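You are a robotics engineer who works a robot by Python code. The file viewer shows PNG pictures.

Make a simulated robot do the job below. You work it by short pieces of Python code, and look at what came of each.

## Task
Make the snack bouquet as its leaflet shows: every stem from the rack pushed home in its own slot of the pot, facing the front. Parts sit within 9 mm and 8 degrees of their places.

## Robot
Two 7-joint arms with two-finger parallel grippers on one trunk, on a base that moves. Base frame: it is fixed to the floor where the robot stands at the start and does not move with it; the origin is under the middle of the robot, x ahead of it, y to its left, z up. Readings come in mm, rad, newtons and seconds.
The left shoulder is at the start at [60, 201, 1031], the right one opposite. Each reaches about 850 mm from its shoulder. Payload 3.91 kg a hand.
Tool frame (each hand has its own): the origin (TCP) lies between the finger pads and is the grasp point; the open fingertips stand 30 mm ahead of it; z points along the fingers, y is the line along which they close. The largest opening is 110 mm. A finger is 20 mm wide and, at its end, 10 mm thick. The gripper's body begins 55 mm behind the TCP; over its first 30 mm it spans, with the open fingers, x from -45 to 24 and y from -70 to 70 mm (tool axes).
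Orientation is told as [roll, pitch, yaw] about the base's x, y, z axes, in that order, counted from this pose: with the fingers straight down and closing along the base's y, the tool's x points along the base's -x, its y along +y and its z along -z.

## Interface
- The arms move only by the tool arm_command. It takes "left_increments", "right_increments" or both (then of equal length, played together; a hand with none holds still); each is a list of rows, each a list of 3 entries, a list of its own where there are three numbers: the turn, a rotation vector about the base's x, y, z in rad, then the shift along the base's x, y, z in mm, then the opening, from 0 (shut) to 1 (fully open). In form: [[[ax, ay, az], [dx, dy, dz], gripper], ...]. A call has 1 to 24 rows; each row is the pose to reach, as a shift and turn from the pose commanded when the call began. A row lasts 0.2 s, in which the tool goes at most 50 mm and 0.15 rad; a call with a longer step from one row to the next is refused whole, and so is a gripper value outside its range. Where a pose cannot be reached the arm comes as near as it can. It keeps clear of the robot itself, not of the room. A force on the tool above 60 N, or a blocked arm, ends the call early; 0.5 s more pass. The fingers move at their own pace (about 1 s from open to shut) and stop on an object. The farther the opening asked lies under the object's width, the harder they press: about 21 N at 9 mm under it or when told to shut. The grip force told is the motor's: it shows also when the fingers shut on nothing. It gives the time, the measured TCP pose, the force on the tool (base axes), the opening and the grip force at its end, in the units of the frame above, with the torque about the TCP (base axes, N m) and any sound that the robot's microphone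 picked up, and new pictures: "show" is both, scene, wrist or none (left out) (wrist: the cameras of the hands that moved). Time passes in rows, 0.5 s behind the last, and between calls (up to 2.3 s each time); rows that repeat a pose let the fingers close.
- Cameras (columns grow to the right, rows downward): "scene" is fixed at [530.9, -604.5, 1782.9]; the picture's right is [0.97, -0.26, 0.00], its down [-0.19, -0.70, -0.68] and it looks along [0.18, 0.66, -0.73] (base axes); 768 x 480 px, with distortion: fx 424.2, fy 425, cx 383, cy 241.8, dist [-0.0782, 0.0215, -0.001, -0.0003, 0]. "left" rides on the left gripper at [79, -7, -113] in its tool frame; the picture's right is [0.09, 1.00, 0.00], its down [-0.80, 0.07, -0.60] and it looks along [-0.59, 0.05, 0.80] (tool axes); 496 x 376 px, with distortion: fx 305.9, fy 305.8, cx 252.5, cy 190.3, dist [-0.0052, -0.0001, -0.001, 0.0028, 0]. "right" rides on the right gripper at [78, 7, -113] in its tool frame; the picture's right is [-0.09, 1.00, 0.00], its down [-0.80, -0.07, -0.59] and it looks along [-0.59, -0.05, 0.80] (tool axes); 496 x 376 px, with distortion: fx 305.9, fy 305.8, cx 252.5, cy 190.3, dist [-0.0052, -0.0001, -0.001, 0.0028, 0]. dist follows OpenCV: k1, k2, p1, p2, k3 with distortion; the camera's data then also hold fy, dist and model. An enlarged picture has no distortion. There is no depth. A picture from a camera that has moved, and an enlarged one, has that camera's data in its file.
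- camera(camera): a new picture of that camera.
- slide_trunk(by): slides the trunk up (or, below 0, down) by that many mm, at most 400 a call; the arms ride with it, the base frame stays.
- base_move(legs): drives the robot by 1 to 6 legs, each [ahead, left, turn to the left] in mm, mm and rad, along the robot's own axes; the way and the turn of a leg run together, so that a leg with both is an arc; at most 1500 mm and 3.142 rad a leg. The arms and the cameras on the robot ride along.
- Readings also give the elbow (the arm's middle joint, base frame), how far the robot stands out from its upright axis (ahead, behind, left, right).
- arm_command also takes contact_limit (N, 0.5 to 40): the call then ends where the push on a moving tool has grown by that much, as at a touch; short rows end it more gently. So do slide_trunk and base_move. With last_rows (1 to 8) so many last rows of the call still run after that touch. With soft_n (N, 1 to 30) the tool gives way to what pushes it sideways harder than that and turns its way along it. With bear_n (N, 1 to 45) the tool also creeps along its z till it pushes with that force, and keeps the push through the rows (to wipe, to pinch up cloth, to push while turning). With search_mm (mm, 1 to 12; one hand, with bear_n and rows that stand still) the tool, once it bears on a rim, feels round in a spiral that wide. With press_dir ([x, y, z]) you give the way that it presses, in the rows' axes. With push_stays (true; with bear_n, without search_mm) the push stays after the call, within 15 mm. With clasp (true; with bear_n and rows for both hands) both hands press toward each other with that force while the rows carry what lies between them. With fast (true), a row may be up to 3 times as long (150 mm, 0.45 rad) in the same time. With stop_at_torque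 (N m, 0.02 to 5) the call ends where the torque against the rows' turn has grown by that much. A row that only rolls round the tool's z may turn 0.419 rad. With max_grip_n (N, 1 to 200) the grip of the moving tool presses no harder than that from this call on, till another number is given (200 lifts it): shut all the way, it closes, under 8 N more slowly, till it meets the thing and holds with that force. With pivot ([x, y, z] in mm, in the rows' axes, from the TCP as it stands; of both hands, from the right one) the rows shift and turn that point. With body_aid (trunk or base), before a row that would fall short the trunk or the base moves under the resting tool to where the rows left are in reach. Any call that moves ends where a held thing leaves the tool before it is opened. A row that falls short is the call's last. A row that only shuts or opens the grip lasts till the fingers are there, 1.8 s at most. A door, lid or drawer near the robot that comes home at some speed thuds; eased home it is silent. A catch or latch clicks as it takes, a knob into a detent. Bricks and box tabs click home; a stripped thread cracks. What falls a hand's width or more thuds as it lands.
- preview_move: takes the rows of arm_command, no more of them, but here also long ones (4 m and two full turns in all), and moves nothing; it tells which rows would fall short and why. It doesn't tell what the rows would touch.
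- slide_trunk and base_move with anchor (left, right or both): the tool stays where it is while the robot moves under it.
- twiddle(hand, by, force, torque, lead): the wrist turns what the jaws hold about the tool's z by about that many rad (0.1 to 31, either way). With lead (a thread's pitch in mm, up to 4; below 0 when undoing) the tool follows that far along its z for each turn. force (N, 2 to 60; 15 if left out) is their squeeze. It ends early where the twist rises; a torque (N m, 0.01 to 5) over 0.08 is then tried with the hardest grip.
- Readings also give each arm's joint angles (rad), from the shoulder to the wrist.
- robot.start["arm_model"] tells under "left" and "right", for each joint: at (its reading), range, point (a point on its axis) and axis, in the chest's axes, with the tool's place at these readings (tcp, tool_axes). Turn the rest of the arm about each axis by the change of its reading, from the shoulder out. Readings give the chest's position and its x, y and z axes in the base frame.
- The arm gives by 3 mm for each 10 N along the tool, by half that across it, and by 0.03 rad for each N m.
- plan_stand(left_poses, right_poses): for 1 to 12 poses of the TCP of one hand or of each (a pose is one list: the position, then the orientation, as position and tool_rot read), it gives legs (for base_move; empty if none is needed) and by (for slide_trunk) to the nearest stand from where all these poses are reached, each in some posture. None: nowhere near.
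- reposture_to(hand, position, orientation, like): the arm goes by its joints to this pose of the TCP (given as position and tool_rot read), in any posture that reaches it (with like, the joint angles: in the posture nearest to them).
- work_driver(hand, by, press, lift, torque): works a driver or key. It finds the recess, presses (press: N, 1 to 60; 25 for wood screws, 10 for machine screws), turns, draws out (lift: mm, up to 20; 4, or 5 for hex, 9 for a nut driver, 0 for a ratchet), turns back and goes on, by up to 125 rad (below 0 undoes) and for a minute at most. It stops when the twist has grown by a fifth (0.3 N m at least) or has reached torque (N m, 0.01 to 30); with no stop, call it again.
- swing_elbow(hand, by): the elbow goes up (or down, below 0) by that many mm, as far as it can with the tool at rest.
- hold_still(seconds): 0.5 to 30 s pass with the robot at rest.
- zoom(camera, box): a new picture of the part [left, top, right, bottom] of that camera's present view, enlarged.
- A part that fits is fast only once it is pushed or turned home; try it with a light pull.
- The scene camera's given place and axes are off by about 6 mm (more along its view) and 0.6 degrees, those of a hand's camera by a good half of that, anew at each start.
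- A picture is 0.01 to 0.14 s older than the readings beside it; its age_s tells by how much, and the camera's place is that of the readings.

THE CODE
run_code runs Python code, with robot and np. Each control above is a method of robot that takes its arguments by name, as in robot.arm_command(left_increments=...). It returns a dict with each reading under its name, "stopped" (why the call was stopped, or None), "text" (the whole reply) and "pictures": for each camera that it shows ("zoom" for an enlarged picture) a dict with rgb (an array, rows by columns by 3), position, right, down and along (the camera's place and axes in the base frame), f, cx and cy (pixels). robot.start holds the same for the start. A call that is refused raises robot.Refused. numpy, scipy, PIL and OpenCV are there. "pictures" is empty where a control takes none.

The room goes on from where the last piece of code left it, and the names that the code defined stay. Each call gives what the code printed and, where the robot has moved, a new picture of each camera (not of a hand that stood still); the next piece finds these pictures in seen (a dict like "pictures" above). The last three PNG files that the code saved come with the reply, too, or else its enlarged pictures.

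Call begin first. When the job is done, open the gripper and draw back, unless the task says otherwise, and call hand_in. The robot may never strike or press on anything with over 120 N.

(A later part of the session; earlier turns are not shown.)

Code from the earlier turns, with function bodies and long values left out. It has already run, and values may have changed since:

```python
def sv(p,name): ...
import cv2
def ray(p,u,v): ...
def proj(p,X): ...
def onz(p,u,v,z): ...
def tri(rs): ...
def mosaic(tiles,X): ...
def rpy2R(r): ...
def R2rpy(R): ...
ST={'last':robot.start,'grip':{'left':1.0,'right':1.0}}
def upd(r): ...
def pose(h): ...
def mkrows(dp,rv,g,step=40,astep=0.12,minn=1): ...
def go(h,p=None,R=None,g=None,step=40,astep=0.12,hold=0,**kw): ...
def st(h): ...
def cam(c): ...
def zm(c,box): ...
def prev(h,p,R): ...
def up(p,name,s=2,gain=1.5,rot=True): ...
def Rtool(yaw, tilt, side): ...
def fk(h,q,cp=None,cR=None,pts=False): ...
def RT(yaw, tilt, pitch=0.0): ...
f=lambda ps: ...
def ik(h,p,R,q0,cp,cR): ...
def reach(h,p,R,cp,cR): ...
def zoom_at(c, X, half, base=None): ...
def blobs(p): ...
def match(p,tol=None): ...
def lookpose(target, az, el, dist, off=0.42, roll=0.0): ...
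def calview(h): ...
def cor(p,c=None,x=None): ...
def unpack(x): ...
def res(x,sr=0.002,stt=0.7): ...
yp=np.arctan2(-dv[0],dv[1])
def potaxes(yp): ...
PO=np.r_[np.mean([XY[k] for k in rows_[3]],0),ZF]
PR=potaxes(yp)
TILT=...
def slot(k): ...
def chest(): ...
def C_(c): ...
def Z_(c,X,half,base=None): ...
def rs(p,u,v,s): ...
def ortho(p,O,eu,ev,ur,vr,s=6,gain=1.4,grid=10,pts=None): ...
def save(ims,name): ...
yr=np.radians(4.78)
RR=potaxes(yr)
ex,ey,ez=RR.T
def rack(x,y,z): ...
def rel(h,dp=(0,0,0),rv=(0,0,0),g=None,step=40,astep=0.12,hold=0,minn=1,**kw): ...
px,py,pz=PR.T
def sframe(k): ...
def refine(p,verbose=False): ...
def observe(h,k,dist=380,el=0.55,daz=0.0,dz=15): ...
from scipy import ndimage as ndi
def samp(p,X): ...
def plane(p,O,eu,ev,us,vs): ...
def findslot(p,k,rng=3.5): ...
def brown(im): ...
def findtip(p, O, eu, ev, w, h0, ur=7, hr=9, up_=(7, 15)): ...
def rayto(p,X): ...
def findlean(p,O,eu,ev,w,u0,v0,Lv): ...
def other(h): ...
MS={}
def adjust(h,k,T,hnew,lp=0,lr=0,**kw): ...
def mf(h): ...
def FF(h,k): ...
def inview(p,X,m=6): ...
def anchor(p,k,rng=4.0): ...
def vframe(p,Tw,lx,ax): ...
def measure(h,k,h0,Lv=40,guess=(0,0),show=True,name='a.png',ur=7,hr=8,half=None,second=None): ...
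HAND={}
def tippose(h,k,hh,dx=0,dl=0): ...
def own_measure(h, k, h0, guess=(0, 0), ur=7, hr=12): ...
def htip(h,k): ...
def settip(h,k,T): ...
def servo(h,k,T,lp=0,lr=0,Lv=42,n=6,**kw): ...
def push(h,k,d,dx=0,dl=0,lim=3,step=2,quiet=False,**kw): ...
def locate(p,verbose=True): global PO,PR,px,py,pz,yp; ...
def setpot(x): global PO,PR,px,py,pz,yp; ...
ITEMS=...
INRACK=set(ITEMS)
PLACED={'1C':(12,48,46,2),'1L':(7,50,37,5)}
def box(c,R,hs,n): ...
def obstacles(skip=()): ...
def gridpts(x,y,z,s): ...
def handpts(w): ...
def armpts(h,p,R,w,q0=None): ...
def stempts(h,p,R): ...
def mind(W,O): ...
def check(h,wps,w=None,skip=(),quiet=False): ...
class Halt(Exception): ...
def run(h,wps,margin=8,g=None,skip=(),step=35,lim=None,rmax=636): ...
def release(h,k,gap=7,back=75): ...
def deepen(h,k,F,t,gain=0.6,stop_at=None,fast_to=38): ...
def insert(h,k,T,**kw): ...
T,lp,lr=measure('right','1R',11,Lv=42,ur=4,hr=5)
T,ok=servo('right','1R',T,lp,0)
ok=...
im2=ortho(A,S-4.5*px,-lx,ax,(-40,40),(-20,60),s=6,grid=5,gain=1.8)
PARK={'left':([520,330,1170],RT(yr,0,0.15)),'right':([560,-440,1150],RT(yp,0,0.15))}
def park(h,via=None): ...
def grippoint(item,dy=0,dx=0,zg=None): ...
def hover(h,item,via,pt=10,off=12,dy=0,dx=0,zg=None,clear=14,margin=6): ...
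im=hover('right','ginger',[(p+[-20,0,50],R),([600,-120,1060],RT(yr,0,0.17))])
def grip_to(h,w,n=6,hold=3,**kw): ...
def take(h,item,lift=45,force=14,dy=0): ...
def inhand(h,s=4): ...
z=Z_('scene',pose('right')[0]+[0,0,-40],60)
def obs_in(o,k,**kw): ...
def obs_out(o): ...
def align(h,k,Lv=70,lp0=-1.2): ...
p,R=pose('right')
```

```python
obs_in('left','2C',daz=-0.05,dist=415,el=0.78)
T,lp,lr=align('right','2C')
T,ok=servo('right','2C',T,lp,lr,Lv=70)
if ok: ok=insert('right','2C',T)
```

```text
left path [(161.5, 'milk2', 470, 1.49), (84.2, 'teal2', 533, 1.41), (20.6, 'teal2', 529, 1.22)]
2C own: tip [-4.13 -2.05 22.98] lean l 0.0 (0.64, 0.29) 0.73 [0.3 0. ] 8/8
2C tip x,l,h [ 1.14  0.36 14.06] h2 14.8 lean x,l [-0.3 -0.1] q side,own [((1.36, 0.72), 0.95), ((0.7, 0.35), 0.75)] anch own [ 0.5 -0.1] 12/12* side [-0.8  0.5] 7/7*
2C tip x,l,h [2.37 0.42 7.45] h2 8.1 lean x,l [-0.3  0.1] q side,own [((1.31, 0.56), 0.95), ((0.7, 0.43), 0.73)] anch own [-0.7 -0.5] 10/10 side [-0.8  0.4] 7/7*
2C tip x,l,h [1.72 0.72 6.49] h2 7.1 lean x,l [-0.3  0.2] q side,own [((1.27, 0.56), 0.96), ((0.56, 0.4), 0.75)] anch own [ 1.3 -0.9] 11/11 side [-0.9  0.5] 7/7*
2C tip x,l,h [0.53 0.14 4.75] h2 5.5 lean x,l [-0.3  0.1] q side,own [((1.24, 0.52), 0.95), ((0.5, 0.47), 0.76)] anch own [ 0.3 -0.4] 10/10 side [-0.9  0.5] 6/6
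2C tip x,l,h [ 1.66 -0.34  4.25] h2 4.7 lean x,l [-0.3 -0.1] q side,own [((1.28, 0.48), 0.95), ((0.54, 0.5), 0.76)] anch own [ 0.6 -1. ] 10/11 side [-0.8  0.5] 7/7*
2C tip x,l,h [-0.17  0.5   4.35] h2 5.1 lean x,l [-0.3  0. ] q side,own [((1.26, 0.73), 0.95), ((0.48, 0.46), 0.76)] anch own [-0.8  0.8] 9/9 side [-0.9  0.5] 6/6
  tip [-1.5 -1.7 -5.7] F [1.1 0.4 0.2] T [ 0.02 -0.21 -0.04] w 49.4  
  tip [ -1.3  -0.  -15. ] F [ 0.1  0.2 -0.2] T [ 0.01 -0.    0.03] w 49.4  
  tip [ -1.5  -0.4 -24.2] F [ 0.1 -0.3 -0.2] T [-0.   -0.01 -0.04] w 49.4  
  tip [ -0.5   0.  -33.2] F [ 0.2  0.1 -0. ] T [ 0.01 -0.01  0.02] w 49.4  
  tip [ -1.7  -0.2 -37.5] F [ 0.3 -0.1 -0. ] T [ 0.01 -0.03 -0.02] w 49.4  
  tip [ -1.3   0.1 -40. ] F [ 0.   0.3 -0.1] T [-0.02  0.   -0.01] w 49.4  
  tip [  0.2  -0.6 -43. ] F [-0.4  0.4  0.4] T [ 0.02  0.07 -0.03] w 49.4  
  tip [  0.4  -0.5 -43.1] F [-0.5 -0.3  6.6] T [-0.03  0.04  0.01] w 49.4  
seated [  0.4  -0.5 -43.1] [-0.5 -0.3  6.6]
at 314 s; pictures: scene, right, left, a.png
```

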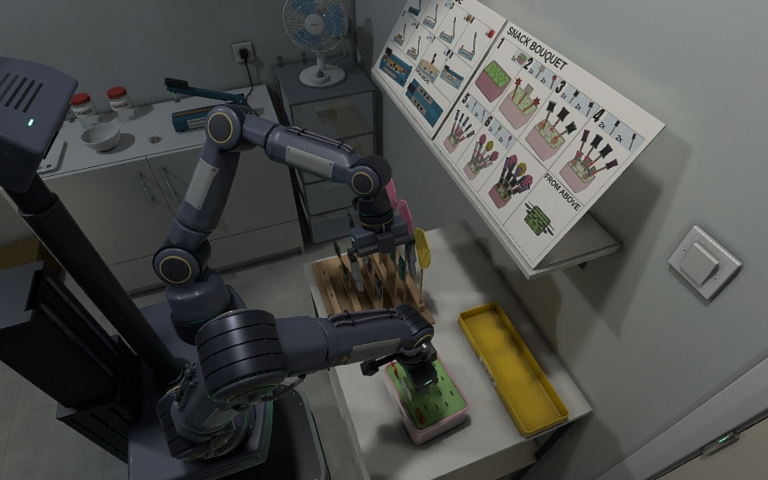

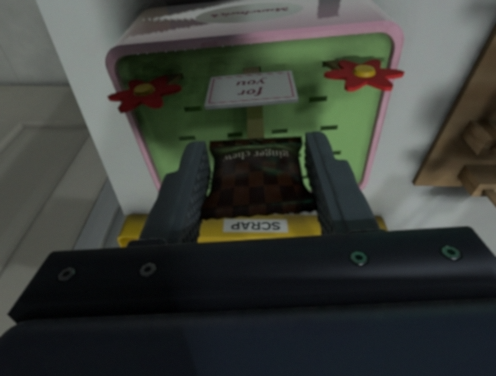

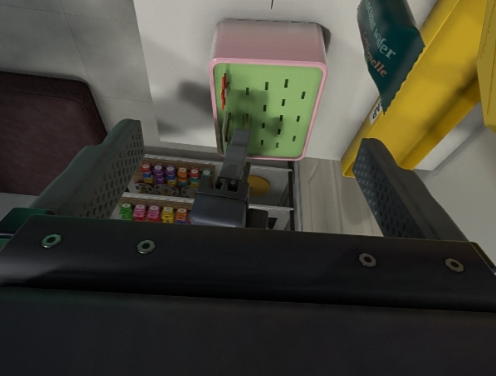

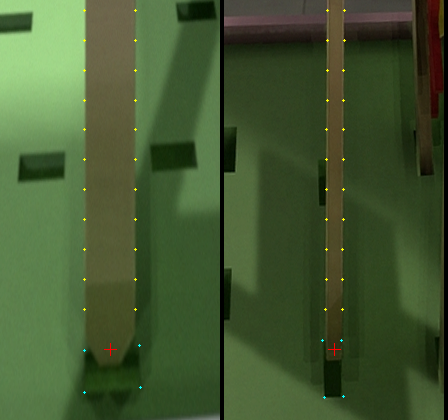

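```python
release('right','2C',gap=8)
obs_out('left')
p,R=pose('right')
im=hover('right','lime2',[(p+[-10,0,50],R),([600,0,1080],RT(yr,0,0.17))])
take('right','lime2'); save([im,inhand('right',3)],'b.png')
p,R=pose('right')
run('right',[(p+[-15,0,70],R),([660,-150,1100],RT(yp,-0.1,0.17)),tippose('right','2R',100,dx=5),tippose('right','2R',24)],margin=5)
obs_in('left','2R',daz=-0.2,dist=400,el=0.76)
T,lp,lr=align('right','2R')
```

```text
open 58.6 [-0.1  0.2  0.2]
left path [(22.0, 'teal2', 530, 1.41), (82.7, 'teal2', 522, 1.49), (161.3, 'milk2', 465, 1.5)]
right path [(48.6, '2C', 450, 1.19), (67.4, 'cocoa2', 454, 1.24), (39.9, 'lime2', 483, 1.1), (12.8, 'lime2', 490, 1.05)]
descent [(14.7, 'toffee1', 484, 0.91)]
w 45.4 12.3 meanF [0.87, 0.1, 0.1] err [-0.8  1.   0.6]
lifted w 45.4 [0.7, -0.9, -0.1]
right path [(27.9, 'rack', 505, 1.21), (30.2, 'cocoa2', 497, 1.22), (0.6, '2C', 509, 1.34), (16.8, 'pot', 500, 1.1)]
Traceback (most recent call last):
  File "code51", line 7, in <module>
    run('right',[(p+[-15,0,70],R),([660,-150,1100],RT(yp,-0.1,0.17)),tippose('right','2R',100,dx=5),tippose('right','2R',24)],margin=5)
    ~~~^^^^^^^^^^^^^^^^^^^^^^^^^^^^^^^^^^^^^^^^^^^^^^^^^^^^^^^^^^^^^^^^^^^^^^^^^^^^^^^^^^^^^^^^^^^^^^^^^^^^^^^^^^^^^^^^^^^^^^^^^^^^^^^^
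  File "code44", line 64, in run
    if min(r[0] for r in res_)<margin or max(r[2] for r in res_)>rmax: raise Halt('path refused')
                                                                       ^^^^^^^^^^^^^^^^^^^^^^^^^^
Halt: path refused
at 343 s; pictures: scene, right, left, b.png
```

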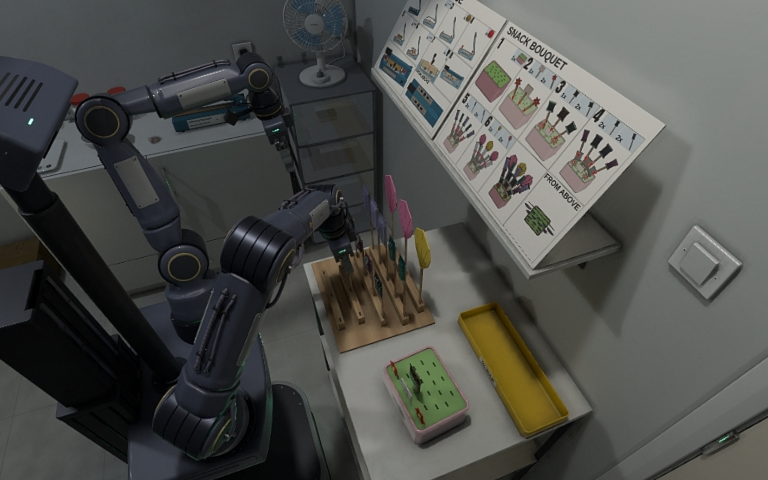

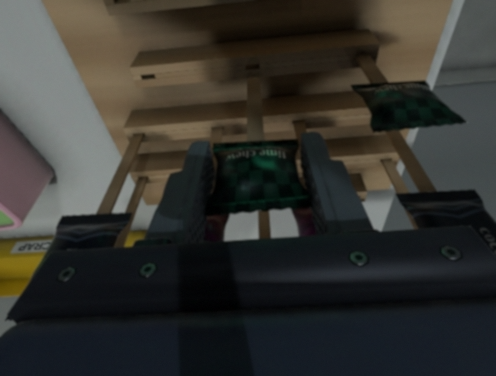

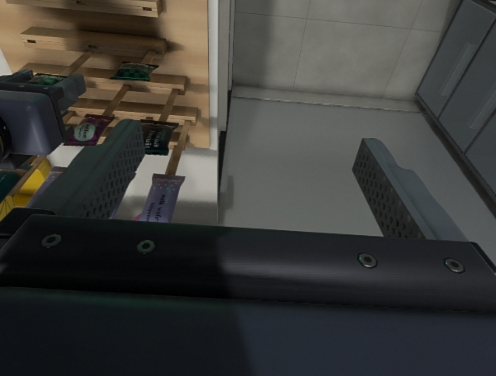

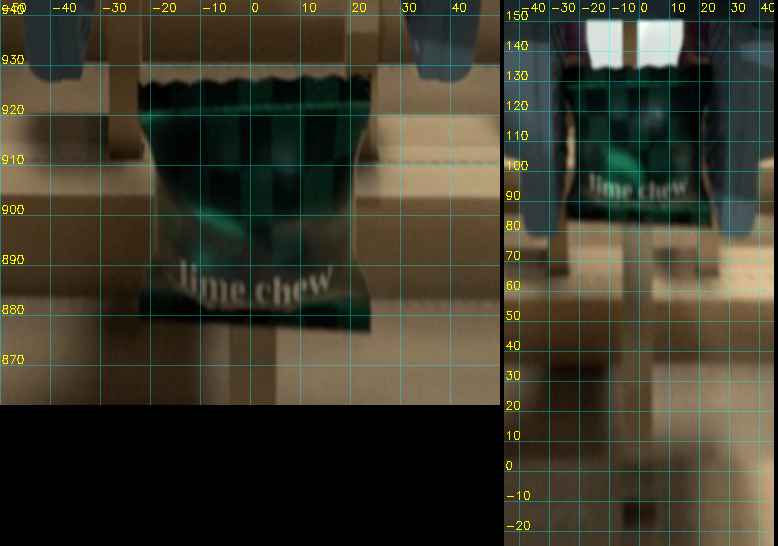

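```python
p,R=pose('right')
run('right',[(p+[-15,0,70],R),([665,-130,1110],RT(yp,0,0.17)),tippose('right','2C',130,dx=15),tippose('right','2R',110,dx=10),tippose('right','2R',24)],margin=5)
obs_in('left','2R',daz=-0.2,dist=400,el=0.76)
T,lp,lr=align('right','2R')
T,ok=servo('right','2R',T,lp,lr,Lv=70)
if ok: ok=insert('right','2R',T)
```

```text
right path [(27.9, 'rack', 505, 1.21), (25.0, 'cocoa2', 499, 1.3), (31.4, '2C', 487, 1.31), (23.5, '2C', 519, 1.38), (16.8, 'pot', 509, 1.1)]
left path [(161.0, 'milk1', 470, 1.49), (81.0, 'yellow', 572, 1.47), (39.6, 'yellow', 568, 1.3)]
2R own: tip [ 0.18 -0.22 27.16] lean l 0.4 (0.79, 0.65) 0.96 [1.1 0.1] 5/5*
2R tip x,l,h [-1.29  1.87 13.59] h2 14.4 lean x,l [-0.8  0.1] q side,own [((1.1, 0.84), 0.78), ((0.6, 0.52), 0.96)] anch own [2.2 0.5] 5/5* side [-1.1 -0.8] 3/3*
2R tip x,l,h [0.35 1.96 5.87] h2 7.2 lean x,l [ 0.1 -0.1] q side,own [((1.05, 0.82), 0.83), ((0.61, 0.52), 0.97)] anch own [ 0.4 -0.2] 6/6* side [-0.9 -0.8] 2/2
2R tip x,l,h [0.87 1.41 4.98] h2 6.6 lean x,l [ 0.2 -0.1] q side,own [((0.99, 0.86), 0.83), ((0.59, 0.49), 0.96)] anch own [0.  0.4] 5/5* side [-0.9 -0.8] 2/2
2R tip x,l,h [0.95 0.53 5.43] h2 7.0 lean x,l [ 0.2 -0.2] q side,own [((0.97, 0.81), 0.82), ((0.55, 0.47), 0.96)] anch own [1.1 1.2] 5/5* side [-0.9 -0.8] 2/2
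2R tip x,l,h [0.06 0.03 4.54] h2 5.5 lean x,l [ 0.2 -0. ] q side,own [((1.05, 0.9), 0.84), ((0.59, 0.61), 0.96)] anch own [0.3 0.6] 4/4* side [-0.9 -0.8] 2/2
  tip [-0.3 -1.  -5.5] F [-0.9  0.  -0.1] T [ 0.01  0.1  -0.01] w 45.4  
  tip [ -0.3  -0.3 -15. ] F [-0.1 -0.4 -0.4] T [ 0.01  0.03 -0.  ] w 45.4  
  tip [ -0.3  -0.5 -22.6] F [ 0.1  0.3 -0.1] T [-0.03  0.   -0.01] w 45.4  
  tip [ -0.3   1.4 -32.1] F [-0.3 -0.1  0.3] T [ 0.01  0.02 -0.02] w 45.4  
  tip [ -1.   -0.4 -37. ] F [-0.2  0.1 -0.1] T [-0.01 -0.   -0.01] w 45.4  
  tip [ -0.7  -0.7 -39.4] F [ 1.  -0.6  0.1] T [-0.04 -0.1  -0.02] w 45.4  
  tip [ -0.7  -0.8 -43.2] F [-0.1 -0.3 -0.2] T [-0.    0.05  0.01] w 45.4  
  tip [ -0.2   1.  -47.1] F [-0.3 -0.3 -0.2] T [-0.03  0.04  0.01] w 45.4  
  tip [ -0.4   0.3 -49.4] F [-1.  -0.1  2.4] T [-0.05  0.08  0.02] w 45.4  
  tip [ -0.    0.1 -49.5] F [-0.9  0.5  8.1] T [0.06 0.04 0.02] w 45.4  
seated [ -0.    0.1 -49.5] [-0.9  0.5  8.1]
at 378 s; pictures: scene, right, left, a.png
```

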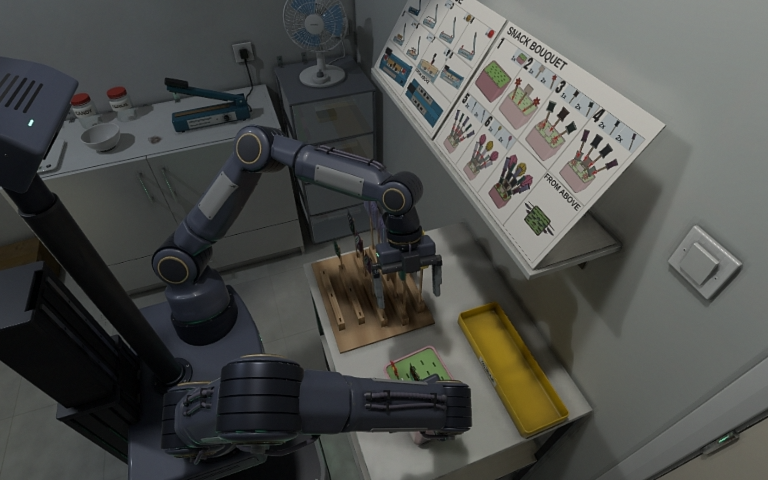

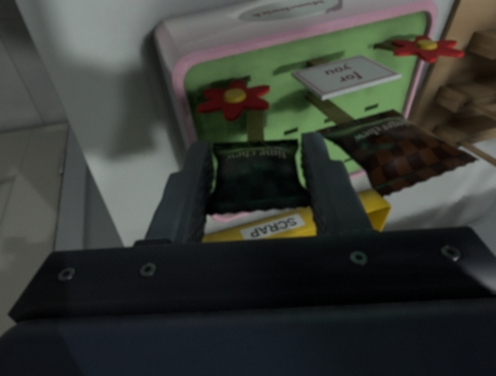

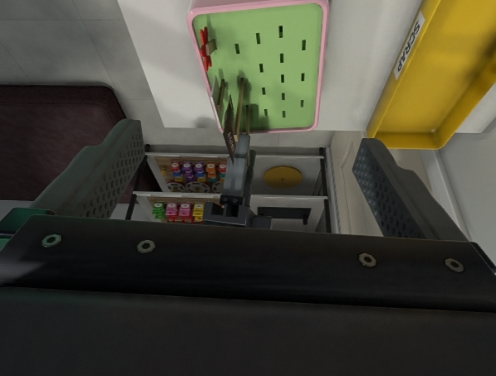

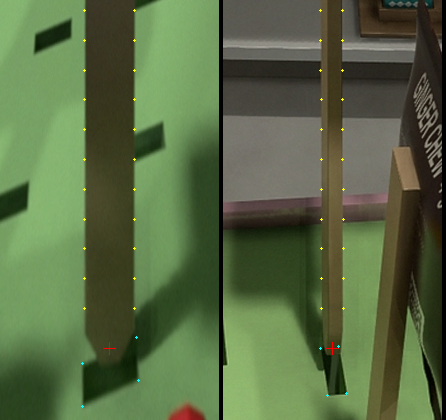

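```python
release('right','2R',gap=7)
p,R=pose('right'); park('right',[(p+[-10,-20,40],R)])
p,R=pose('left')
im=hover('left','lime1',[(p+[-30,0,80],R),([560,120,1200],rpy2R([0,-0.3,-0.6])),([560,190,1100],RT(yr,0,0.17))])
take('left','lime1'); save([im,inhand('left',3)],'b.png')
p,R=pose('left')
run('left',[(p+[-15,0,70],R),([620,-20,1090],RT(yp,0.2,0.17)),tippose('left','2L',100,dx=5),tippose('left','2L',24)],margin=5)
obs_in('right','2L',daz=0.2,dist=390,el=0.72)
T,lp,lr=align('left','2L')
T,ok=servo('left','2L',T,lp,lr,Lv=70)
if ok: ok=insert('left','2L',T)
```

```text
open 54.0 [0.2 0.2 0.2]
right path [(46.0, '2R', 485, 1.26), (85.8, '2R', 480, 1.45)]
left path [(48.7, 'yellow', 574, 1.48), (80.2, 'teal2', 564, 1.43), (114.1, 'cocoa1', 445, 1.25), (49.3, 'lime1', 387, 0.91), (32.1, 'toffee1', 365, 0.85)]
descent [(14.7, 'toffee1', 358, 0.67)]
w 45.7 12.1 meanF [0.73, -0.22, 0.36] err [ 2.  -0.9 -0. ]
lifted w 45.7 [0.5, -0.8, -0.3]
left path [(26.8, 'rack', 379, 1.03), (44.1, 'cocoa2', 446, 1.13), (43.8, 'cocoa2', 495, 1.01), (16.8, 'pot', 491, 0.82)]
right path [(208.7, '2R', 507, 1.48), (101.1, '2R', 584, 1.72)]
2L own: tip [ 0.92  0.4  23.99] lean l 0.5 (1.18, 0.77) 0.95 [0.6 0.1] 5/6*
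2L tip x,l,h [ 0.39  0.28 15.7 ] h2 15.8 lean x,l [-2.3  0.4] q side,own [((0.54, 0.69), 0.59), ((1.04, 0.86), 0.92)] anch own [ 0.7 -1. ] 5/5* side [-1.7  1.1] 3/3*
2L tip x,l,h [-0.55 -0.12  6.81] h2 7.5 lean x,l [ 0.4 -0.3] q side,own [((0.72, 0.68), 0.65), ((1.05, 0.81), 0.87)] anch own [0.4 0.5] 4/4* side [-1.7  1.1] 3/3*
2L tip x,l,h [0.09 0.7  5.08] h2 6.4 lean x,l [ 0.6 -0.4] q side,own [((0.69, 0.66), 0.67), ((1.03, 0.72), 0.84)] anch own [0.3 0.3] 3/3 side [-1.7  1.1] 3/3*
  tip [-0.3 -0.2 -4.7] F [ 0.1 -0.6 -0.1] T [-0.04  0.02  0.02] w 45.7  
  tip [ -0.7  -0.3 -15.2] F [ 0.3  0.5 -0.2] T [-0.02  0.02 -0.  ] w 45.7  
  tip [ -0.4  -0.1 -25.2] F [-0.2 -0.3 -0.1] T [-0.07  0.04 -0.02] w 45.7  
  tip [ -0.6   0.4 -33. ] F [-0.  -0.1 -0. ] T [ 0.    0.   -0.01] w 45.7  
  tip [ -0.9  -0.3 -37.8] F [-0.2 -0.  -0.6] T [-0.    0.03  0.01] w 45.7  
  tip [ -1.1  -0.3 -40.8] F [-0.3 -0.4 -0. ] T [ 0.04  0.05 -0.  ] w 45.7  
  tip [ -0.8  -0.8 -43.7] F [-0.1 -0.3  0.1] T [-0.05 -0.01  0.01] w 45.7  
  tip [ -0.6  -1.9 -46.1] F [ 0.1  0.3 -0.2] T [ 0.03 -0.01  0.01] w 45.7  
  tip [ -1.5  -0.8 -48.9] F [ 0.3 -0.2 -0. ] T [-0.02  0.04  0.  ] w 45.7  
  tip [ -0.3  -0.4 -49.7] F [-0.7  0.4  4.4] T [ 0.02  0.04 -0.02] w 45.7  
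  tip [ -0.2  -0.3 -49.7] F [-1.2 -0.2  8.8] T [0.02 0.06 0.02] w 45.7  
seated [ -0.2  -0.3 -49.7] [-1.2 -0.2  8.8]
at 437 s; pictures: scene, right, left, b.png, a.png
```

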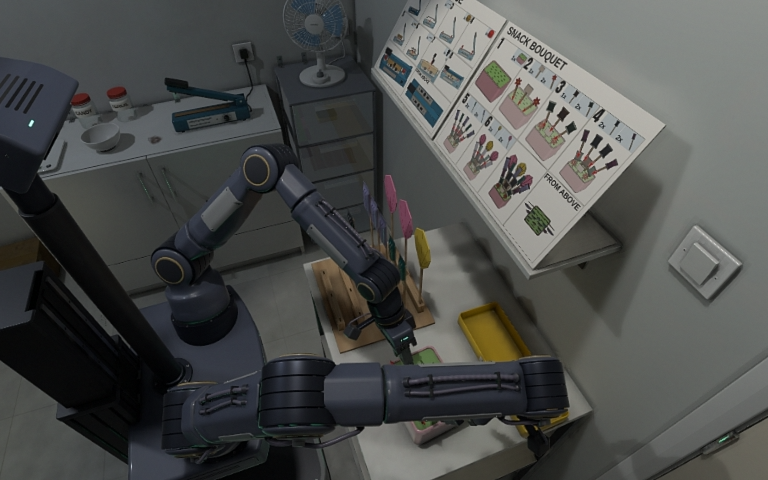

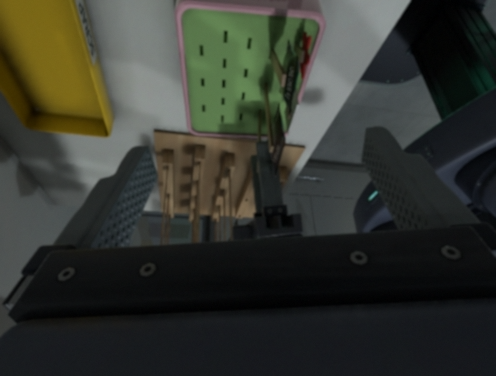

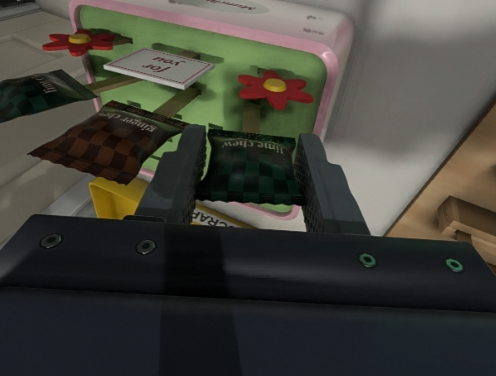

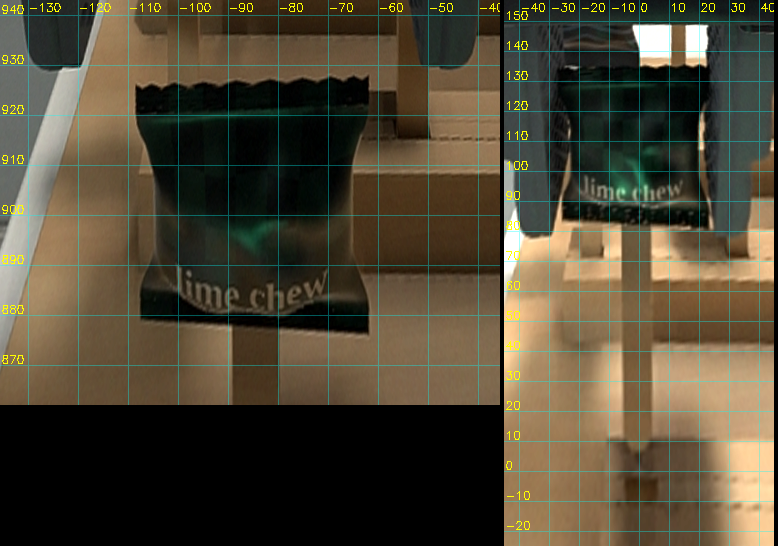

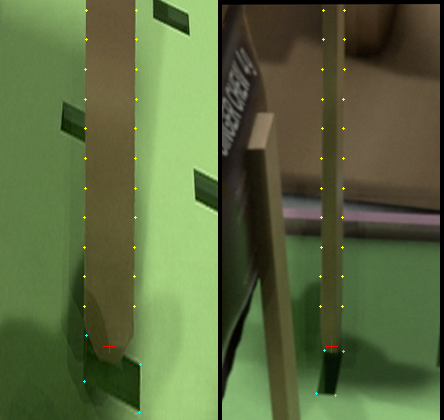

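```python
release('left','2L',gap=7)
def own_cal(h):
    H=HAND[h]; p,R=pose(h); Tw=p+R@H['tip']; B=R@H['R'].T@RR; L=ITEMS[H['item']][2]-789
    A=Z_(h,Tw+B[:,2]*L*0.45,max(30,L*0.25)); O=Tw-1.5*B[:,0]
    vs=np.arange(12,L-12,.7); us=np.arange(-24,24.01,.1)
    im=np.log(np.maximum(plane(A,O,B[:,1],B[:,2],us,vs),0)+10); im=ndi.gaussian_filter(im,(1,2,0))
    Gm=np.tanh(np.linalg.norm(np.gradient(im,axis=1),axis=2)*15); ii=np.arange(len(vs)); best=(-1,0,0); vm=vs.mean()
    for th in np.radians(np.arange(-3,3.01,.1)):
        for du in np.arange(-7,7.01,.1):
            c=(24+du+th*(vs-vm))*10
            s_=min(ndi.map_coordinates(Gm,[ii,c+sg*50],order=1,mode='nearest').mean() for sg in(-1,1))+0.5*sum(ndi.map_coordinates(Gm,[ii,c+sg*50],order=1,mode='nearest').mean() for sg in(-1,1))
            if s_>best[0]: best=(s_,th,du)
    q,th,du=best; u0=du-th*vm; X1=O+B[:,1]*u0; X2=X1+(B[:,2]+th*B[:,1])*100
    n=np.cross(X1-A['position'],X2-A['position']); n/=np.linalg.norm(n); H['line']=np.array([A['right'],A['down'],A['along']])@n
    H['tip']=H['tip']+R.T@B[:,1]*u0; H['roll']=th
    print('own_cal u0',round(u0,2),'roll',np.degrees(th).round(2),'q',round(float(q),2))
    top=L+25; s=min(4,480/(top+15)); im=ortho(A,O,-B[:,1],B[:,2],(-30,30),(-15,top),s=s,grid=0,gain=1.7)
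    for vv in np.arange(0,L,8):
        for sg in(-1,1): cv2.circle(im,(int(round((30-(u0+th*vv)+sg*5)*s)),int(round((top-vv)*s))),1,(255,255,0),-1)
    return im
def measure(h,k,h0,Lv=70,guess=(0,0),show=True,name='a.png',ur=7,hr=8,half=None,second=None):
    S,lx,ax=sframe(k); o=second or other(h); half=half or max(42,(h0+Lv)*0.55); Bm=np.array([px,lx,ax])
    a=Z_(h,(S+PO+px*25)/2,70); b=Z_(o,S+ax*(h0+Lv)*0.4,half)
    A,d1,q1=anchor(a,k); B,d2,q2=anchor(b,k)
    nA=np.array([A['right'],A['down'],A['along']]).T@HAND[h]['line']; NA=Bm@nA; cA=nA@(A['position']-S)
    T=np.array([guess[0],0,h0],float); T[1]=(cA-NA[2]*T[2]-NA[0]*(T[0]-1.5))/NA[1]; cA+=1.5*NA[0]
    for it in range(2):
        O=S+px*T[0]+lx*T[1]; v,eu,w,nr=vframe(B,O+ax*T[2],lx,ax); C0=B['position']
        u,vb,q=findtip(B,O,eu,ax,w,T[2]-nr*abs((C0-O)@ax/((C0-O)@v)),ur=ur if it==0 else 2,hr=hr if it==0 else 4,up_=(6,13))
        th,ql=findlean(B,O,eu,ax,w,u,vb,Lv) if it else (0,0)
        X1=O+eu*u+ax*(vb+9.5); X2=X1+(ax+th*eu)*30; n=np.cross(X1-C0,X2-C0); n/=np.linalg.norm(n); X=O+eu*u+ax*vb
        N=np.array([Bm@n,NA]); c=np.array([n@(X1-S),cA])
        for _ in range(2):
            T[:2]=np.linalg.solve(N[:,:2],c-N[:,2]*T[2]); O=S+px*T[0]+lx*T[1]
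            t=((O-v*nr-C0)@v)/((X-C0)@v); T[2]=(C0+t*(X-C0)-S)@ax
    d=np.cross(N[0],N[1]); lp,lr=d[0]/d[2],d[1]/d[2]
    print(k,'tip',T.round(2),'kin',htip(h,k).round(1),'lean',np.degrees([lp,lr]).round(1),'q',q,ql,'anch own',d1.round(1),q1,'side',d2.round(1),q2)
    if show:
        top=T[2]+min(Lv,55); s=min(7,420/(top+10)); ims=[]
        for P_ in (A,B):
            v,eu,w,nr=vframe(P_,O+ax*T[2],lx,ax)
            im=ortho(P_,O,eu,ax,(-22,22),(-10,top),s=s,grid=0,gain=1.7)
            f=lambda u,vv:(int(round((u+22)*s)),int(round((top-vv)*s)))
            cv2.drawMarker(im,f(0,T[2]),(255,0,0),cv2.MARKER_CROSS,12,1)
            th=(lp*px+lr*lx)@eu
            for vv in np.arange(T[2]+8,top,6):
                for sg in(-1,1): cv2.circle(im,f(sg*w/2+th*(vv-T[2]),vv),1,(255,255,0),-1)
            hl=11.1/np.cos(np.radians(TILT[k]))/2
            for a_ in(-1,1):
                for b_ in(-1,1):
                    X=S+py*hl*a_+px*1.9*b_; C0=P_['position']; X=C0+(X-C0)*((O-C0)@v)/((X-C0)@v); cv2.circle(im,f((X-O)@eu,(X-O)@ax),1,(0,255,255),-1)
            ims.append(im)
        MS['ims']=ims; save(ims,name)
    MS['last']=(A,B); MS['q']=q; return T,lp,lr
def align(h,k,Lv=90,lp0=-1.3):
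    adjust(h,k,htip(h,k),12,np.radians(lp0),HAND[h].get('roll',0))
    T,lp,lr=measure(h,k,12,Lv=Lv,ur=6,hr=7)
    if min(MS['q'])<0.35: raise Halt('poor view')
    return T,lp,lr
p,R=pose('left')
im=hover('left','cocoa1',[(p+[-30,0,60],R),([600,60,1130],RT(yr,0,0.17))]); save([im],'b.png')
```

```text
open 53.2 [0.3 0.7 1.3]
left path [(45.0, '2L', 487, 1.0), (62.7, 'cocoa2', 483, 1.39), (39.9, 'cocoa1', 448, 1.15), (12.8, 'cocoa1', 443, 1.09)]
descent [(8.0, 'toffee1', 434, 0.9)]
at 451 s; pictures: scene, left, b.png
```

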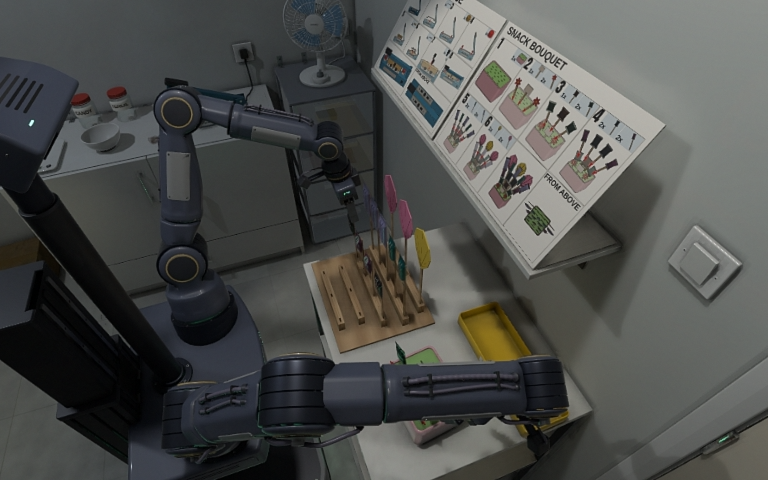

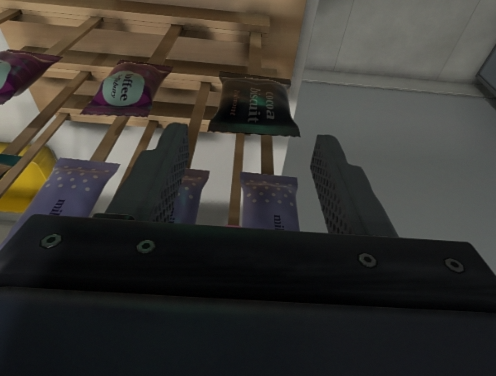

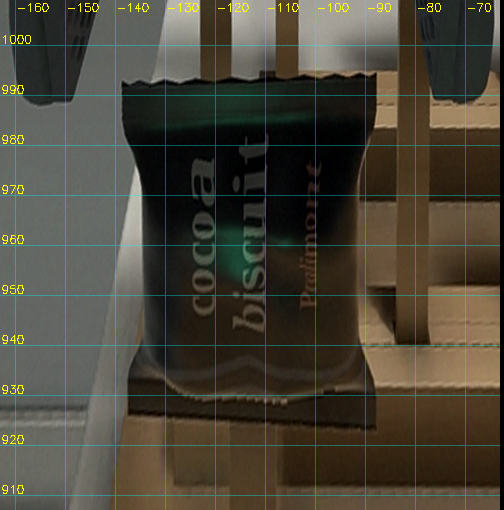

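```python
def depth(k): t=np.radians(abs(TILT[k])); return 42.5/np.cos(t)+12*np.tan(t)
def seatcheck(h,k,gap=7):
    p,R=tippose(h,k,-depth(k)); P=handpts(HAND[h]['wg']+gap+1); W=np.c_[P[:,:3]@R.T+p,P[:,3]]; print('clearance when seated and open',mind(W,obstacles())[:3])
take('left','cocoa1')
p,R=pose('left')
run('left',[(p+[-45,0,50],R),([610,-20,1110],RT(yp,0.05,0.17)),tippose('left','3b',85,dx=12,dl=110)],margin=5)
im=own_cal('left'); save([im],'b.png'); seatcheck('left','3b')
run('left',[tippose('left','3b',75,dx=8),tippose('left','3b',24)],margin=5)
obs_in('right','3b',daz=0.03,dist=400,el=0.72)
T,lp,lr=align('left','3b')
```

```text
w 49.6 11.9 meanF [-0.02, -0.1, 1.01] err [0.3 0.9 0.5]
lifted w 49.6 [-1.0, 0.5, -0.3]
left path [(23.1, 'rack', 428, 1.14), (31.2, 'toffee1', 468, 1.34), (27.7, 'cocoa2', 537, 1.34)]
own_cal u0 1.34 roll 0.4 q 1.97
clearance when seated and open [(15.6, '2C'), (16.6, '2L'), (32.9, '2C stick')]
left path [(29.8, '2L stick', 601, 1.49), (19.1, 'pot', 593, 1.34)]
right path [(104.9, '2R', 590, 1.73)]
3b tip [ 2.5  -0.57 15.77] kin [ 1.2  0.2 12.4] lean [-0.3 -0. ] q (0.88, 0.68) 0.79 anch own [-0.1 -1.2] 8/8* side [-2.5  2. ] 6/6*
at 470 s; pictures: scene, right, left, b.png, a.png
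```

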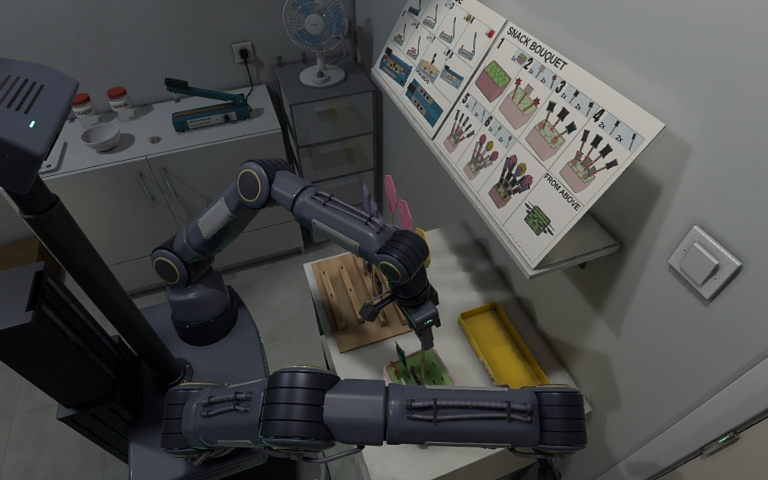

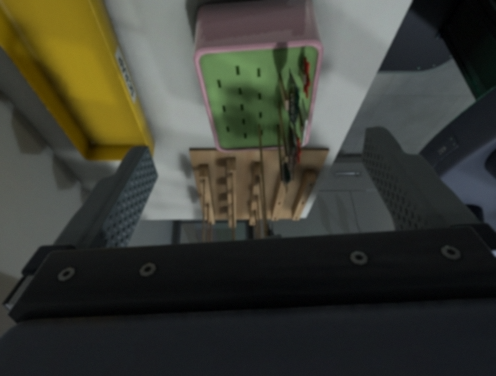

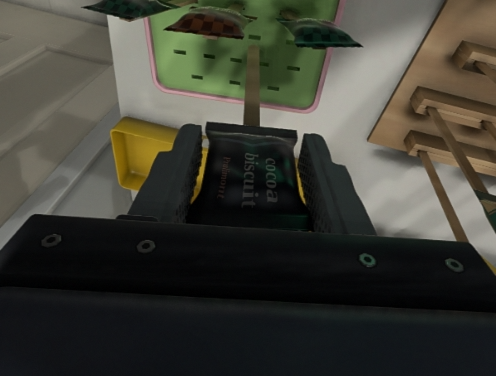

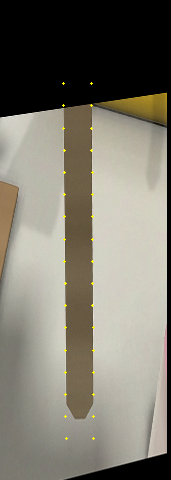

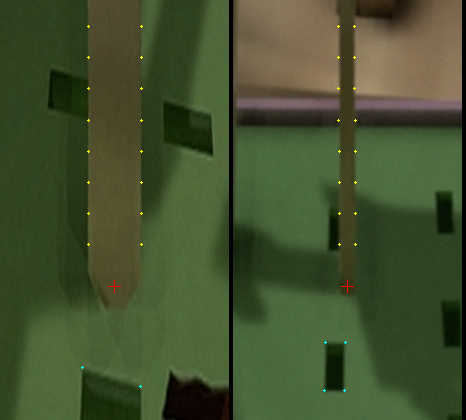

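```python
def servo(h,k,T,lp=0,lr=0,Lv=90,n=9,**kw):
    hh=min(T[2],9.5)
    for i in range(n):
        if i>0 and abs(T[0])<0.33 and abs(T[1])<1.3 and T[2]<7.5: break
        hh=max(4.5,min(hh,T[2])-1.5); gain=1 if i==0 else 0.75
        Tq=np.array([T[0]*gain,T[1]*gain,T[2]])
        adjust(h,k,Tq,hh,lp if i==0 else 0,lr if i==0 else 0)
        T,lp,lr=measure(h,k,hh,Lv=Lv,ur=5,hr=4.5,**kw)
        if max(abs(T[0]),abs(T[1]))>5 or min(MS['q'])<0.3: raise Halt('measure doubtful')
    settip(h,k,T); return T,abs(T[0])<0.5 and abs(T[1])<1.6
def deepen(h,k,F,t,gain=0.6):
    db=lambda f:np.clip(np.sign(f)*max(abs(f)-0.25,0)*gain*1.4,-1.5,1.5)
    ns=0; D=depth(k); log=[]
    for i in range(24):
        d=np.clip(t[2]+D-3.5,3,9)
        r,F,t=push(h,k,d,dx=db(F[0]),dl=db(F[1]),lim=6 if d>3 else 10,step=2 if d>3 else 1.5,quiet=True); log.append('%.0f:(%.1f %.1f %.1f)%s'%(t[2],*F,'S' if r['stopped'] else ''))
        ns+=bool(r['stopped'])
        if F[2]>5.5 or ns>1 or np.abs(F[:2]).max()>3.0: break
    ok=F[2]>5.5 and t[2]<-D+3.5
    print(' '.join(log)); print('seated' if ok else 'NOT seated',t.round(1),'expected',round(D,1),F.round(1),'w',r[h+'_width']); return ok
def finish(h,k,T,lp,lr,tries=3):
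    for i in range(tries):
        T,ok=servo(h,k,T,lp,lr)
        if not ok: raise Halt('not aligned')
        r,F,t=push(h,k,T[2]+5,dx=-T[0]*0.5,dl=-T[1]*0.5,lim=4,step=1.5)
        if (r['stopped'] and t[2]>-3) or F[2]>1.5:
            print('blocked at the mouth'); push(h,k,-(8-t[2]) if t[2]>-2 else -11,lim=20); T,lp,lr=measure(h,k,8,Lv=90,ur=6,hr=7); lr=0; continue
        if not deepen(h,k,F,t): raise Halt('not seated')
        return
    raise Halt('blocked')
finish('left','3b',T,lp,lr)
release('left','3b',gap=7)
p,R=pose('left')
im=hover('left','toffee1',[(p+[-40,20,40],R),([600,60,1130],RT(yr,0,0.17))]); HAND['left']['zt']=789; save([im],'b.png')
```

```text
3b tip [ 0.51 -0.21  7.44] kin [-1.   0.4  4.7] lean [-0.3 -0.1] q (0.85, 0.44) 0.75 anch own [ 1.1 -0.6] 8/8* side [-2.4  2. ] 6/6*
3b tip [ 1.02 -0.04  6.34] kin [-0.7  0.7  5.2] lean [-0.4 -0.1] q (0.71, 0.43) 0.75 anch own [-0. -0.] 8/8* side [-2.3  2.1] 6/6*
3b tip [-0.35 -0.57  3.71] kin [-1.4  0.5  1.5] lean [-0.4 -0. ] q (0.7, 0.55) 0.79 anch own [ 0.4 -1.2] 7/7 side [-2.3  2.2] 5/5
3b tip [-0.02 -1.15  4.02] kin [-0.6 -1.3  1.5] lean [-0.3 -0.1] q (0.72, 0.52) 0.79 anch own [-0.4  0.7] 7/7 side [-2.2  2.1] 5/5
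  tip [-1.1  0.1 -4.9] F [ 0.1  0.1 -0.2] T [ 0.04  0.02 -0.02] w 49.6  
-12:(0.2 -0.1 0.2) -22:(-0.0 0.2 -0.2) -32:(-0.1 0.0 -0.2) -40:(0.1 0.0 0.2) -43:(-0.1 -0.0 0.0) -43:(-0.6 0.1 3.9) -43:(-0.3 1.1 9.9)
seated [ -0.8   0.7 -43. ] expected 44.6 [-0.3  1.1  9.9] w 49.6
open 57.7 [-0.1  0.1 -0. ]
left path [(31.4, '3b', 578, 1.41), (71.4, '3b', 554, 1.39), (40.4, 'toffee1', 448, 1.15), (15.3, 'toffee1', 438, 1.09)]
descent [(16.1, 'toffee2', 430, 0.91)]
at 501 s; pictures: scene, left, a.png, b.png
```

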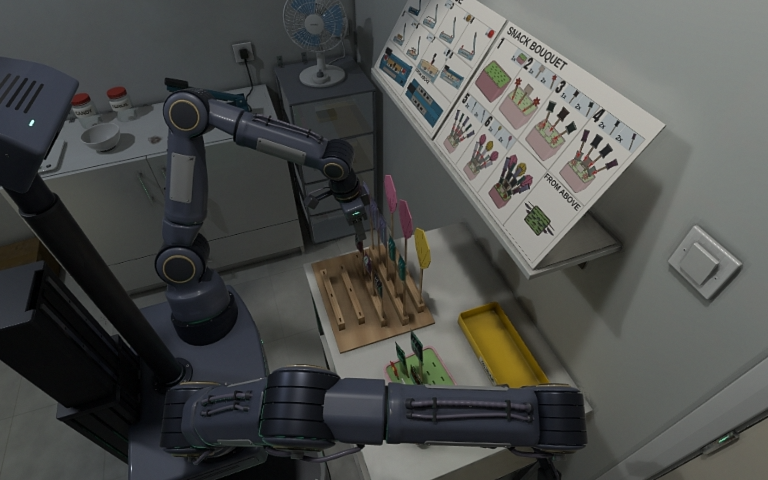

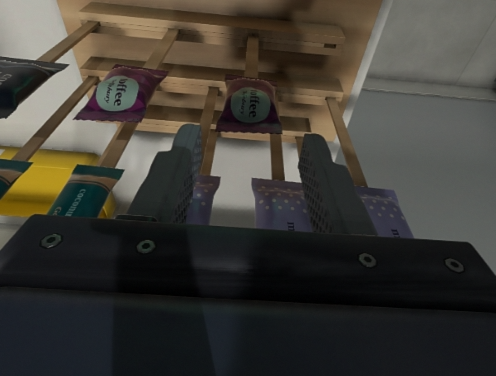

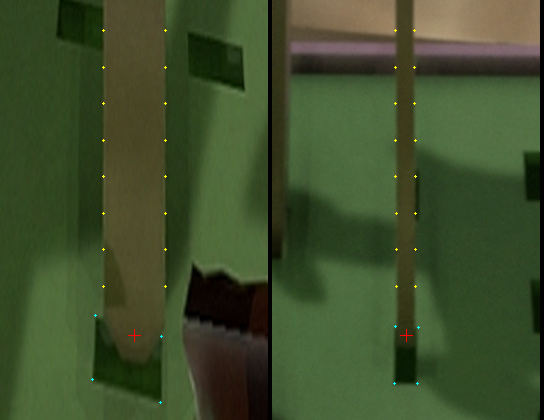

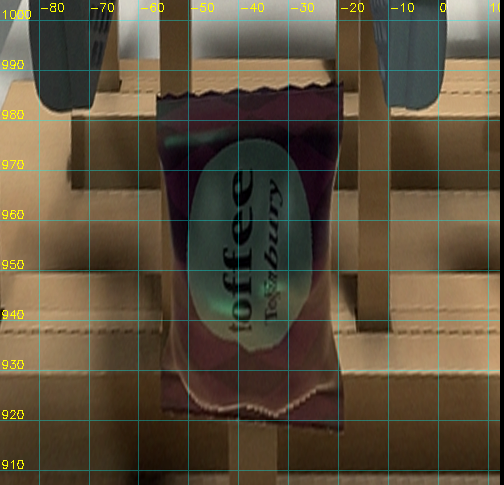

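```python
take('left','toffee1')
p,R=pose('left')
run('left',[(p+[-50,0,50],R),([600,-10,1110],RT(yp,0.15,0.17)),(tippose('left','3a',70,dx=-45,dl=60)[0],RT(yp,0.3,0.17))],margin=5)
im=own_cal('left'); save([im],'b.png'); seatcheck('left','3a')
check('left',[tippose('left','3a',70,dx=5,dl=45),tippose('left','3a',45,dx=5,dl=5),tippose('left','3a',24),tippose('left','3a',6)])
```

```text
w 35.9 11.4 meanF [0.56, -0.63, 0.19] err [-0.7  0.8  0.2]
lifted w 35.9 [0.3, -0.5, -0.4]
left path [(24.9, 'rack', 423, 1.15), (37.8, 'toffee2', 446, 1.24), (37.7, 'cocoa2', 442, 0.96)]
own_cal u0 0.25 roll 0.3 q 1.99
clearance when seated and open [(4.6, '3b'), (12.9, '2L'), (25.1, '3b stick')]
left path [(25.6, 'cocoa2', 463, 0.91), (25.9, '2L stick', 481, 0.91), (15.9, 'pot', 476, 0.86), (-0.6, 'pot', 473, 0.81)]
at 515 s; pictures: scene, left, b.png
```

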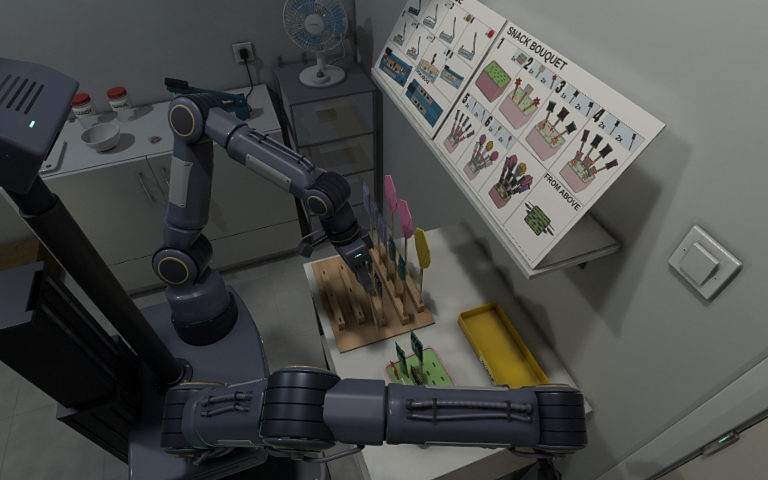

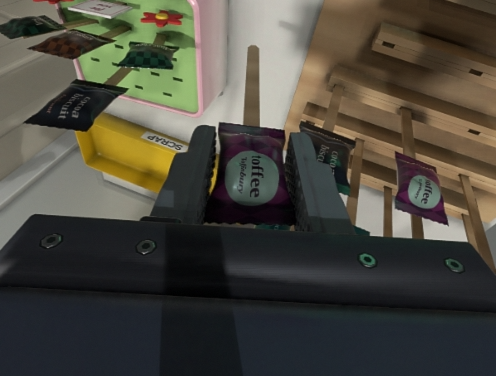

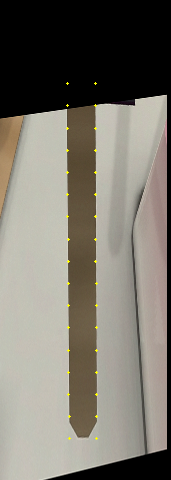

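```python
run('left',[tippose('left','3a',70,dx=5,dl=45),tippose('left','3a',45,dx=5,dl=5),tippose('left','3a',24)],margin=5)
obs_in('right','3a',daz=0.14,dist=400,el=0.76)
T,lp,lr=align('left','3a')
finish('left','3a',T,lp,lr)
release('left','3a',gap=5)
```

```text
left path [(25.6, 'cocoa2', 463, 0.91), (25.9, '2L stick', 481, 0.91), (15.9, 'pot', 476, 0.86)]
right path [(109.4, '2R', 592, 1.71)]
3a tip [-0.63 -0.25 10.9 ] kin [ 1.2 -0.8 11.2] lean [-0.5 -0.2] q (0.55, 0.51) 0.68 anch own [0.3 0.9] 5/5 side [-3.2  0.1] 3/3*
3a tip [-0.86 -0.56  7.31] kin [ 0.2 -1.2  8.2] lean [0.4 0.2] q (0.6, 0.5) 0.68 anch own [ 0.3 -0.8] 5/5 side [-3.2  0.1] 3/3*
3a tip [ 1.1  -0.71  6.61] kin [ 2.7 -0.6  6.8] lean [0.4 0.2] q (0.6, 0.51) 0.67 anch own [ 0.9 -0.7] 6/6 side [-3.2  0.1] 3/3*
3a tip [ 0.02 -0.14  4.65] kin [2.1 0.  5.6] lean [0.3 0.3] q (0.6, 0.59) 0.68 anch own [ 0.5 -1.1] 5/5 side [-3.1  0.1] 2/2
  tip [-2.  -0.5 -5.8] F [-0.  -0.2 -0.1] T [ 0.02 -0.02  0.  ] w 35.9  
-13:(0.2 0.5 -0.1) -24:(0.3 0.0 0.1) -33:(0.0 0.0 0.1) -41:(0.5 0.1 -0.2) -48:(0.2 -0.4 -0.1) -52:(0.1 -0.9 -0.2) -54:(-0.1 0.7 2.3) -54:(-0.6 0.8 9.5)
seated [ -1.3  -1.1 -54.4] expected 51.9 [-0.6  0.8  9.5] w 35.9
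open 41.7 [ 0.1  0.2 -0.2]
at 546 s; pictures: scene, right, left, a.png
```

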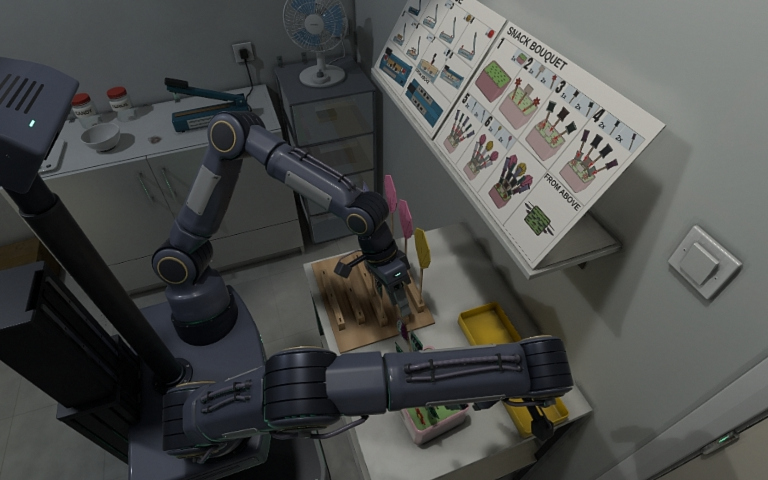

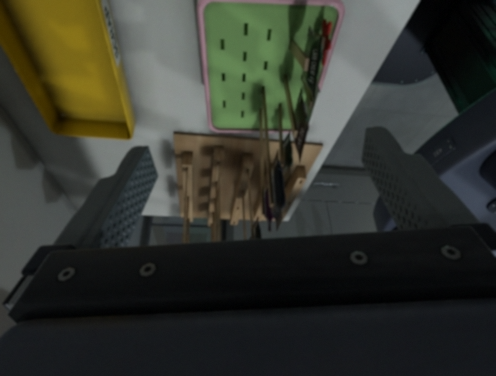

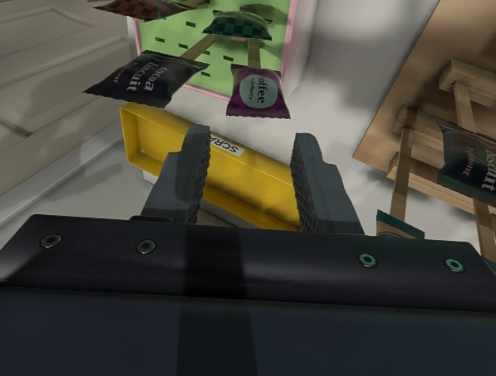

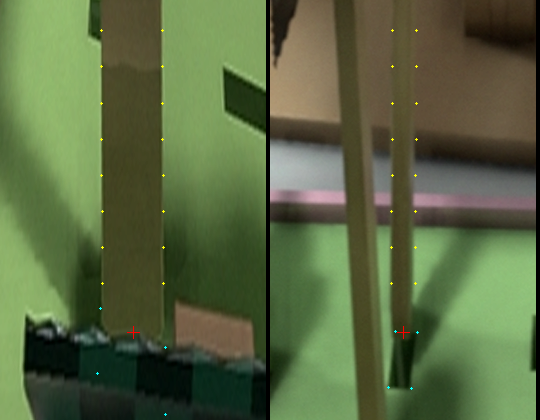

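```python
p,R=pose('left'); park('left',[(p+[-50,10,30],R),([560,120,1180],RT(yr,0,0.17))])
p,R=pose('right')
im=hover('right','cocoa2',[(p+[-30,-30,90],R),([620,-300,1170],rpy2R([0,-0.2,0.8])),([620,-80,1140],RT(yr,0,0.17))]); HAND['right']['zt']=789
take('right','cocoa2')
p,R=pose('right')
run('right',[(p+[-20,0,30],R),(tippose('right','3c',60,dx=-20,dl=165)[0],RT(yp,0,0.17))],margin=5)
im2=own_cal('right'); save([im,im2],'b.png'); seatcheck('right','3c')
def tp(h,x,y,z,tilt=0):
    R=RT(yp,np.radians(tilt),HAND[h]['pt']); return PO+PR@np.array([x,y,z])-R@HAND[h]['tip'],R
check('right',[tp('right',32,135,60),tp('right',32,-22,45,-8),tippose('right','3c',24)])
```

```text
left path [(32.7, '3a', 478, 0.91), (62.6, 'cocoa2', 453, 1.53), (166.1, 'milk2', 458, 1.5)]
right path [(109.6, 'shelf', 611, 1.96), (143.6, 'shelf', 600, 1.48), (113.9, 'teal2', 467, 1.42), (44.1, 'toffee2', 481, 1.24), (15.7, 'toffee2', 488, 1.19)]
descent [(9.2, 'toffee2', 482, 1.0)]
w 49.8 11.9 meanF [-0.25, -0.21, -0.03] err [ 0.1 -0.   0.1]
lifted w 49.8 [-0.3, 0.4, -0.8]
right path [(24.0, 'toffee2', 478, 1.18), (2.7, '3a', 478, 1.34)]
Traceback (most recent call last):
  File "code59", line 6, in <module>
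    run('right',[(p+[-20,0,30],R),(tippose('right','3c',60,dx=-20,dl=165)[0],RT(yp,0,0.17))],margin=5)
    ~~~^^^^^^^^^^^^^^^^^^^^^^^^^^^^^^^^^^^^^^^^^^^^^^^^^^^^^^^^^^^^^^^^^^^^^^^^^^^^^^^^^^^^^^^^^^^^^^^
  File "code44", line 64, in run
    if min(r[0] for r in res_)<margin or max(r[2] for r in res_)>rmax: raise Halt('path refused')
                                                                       ^^^^^^^^^^^^^^^^^^^^^^^^^^
Halt: path refused
at 570 s; pictures: scene, right, left, 700_zoom.png
```

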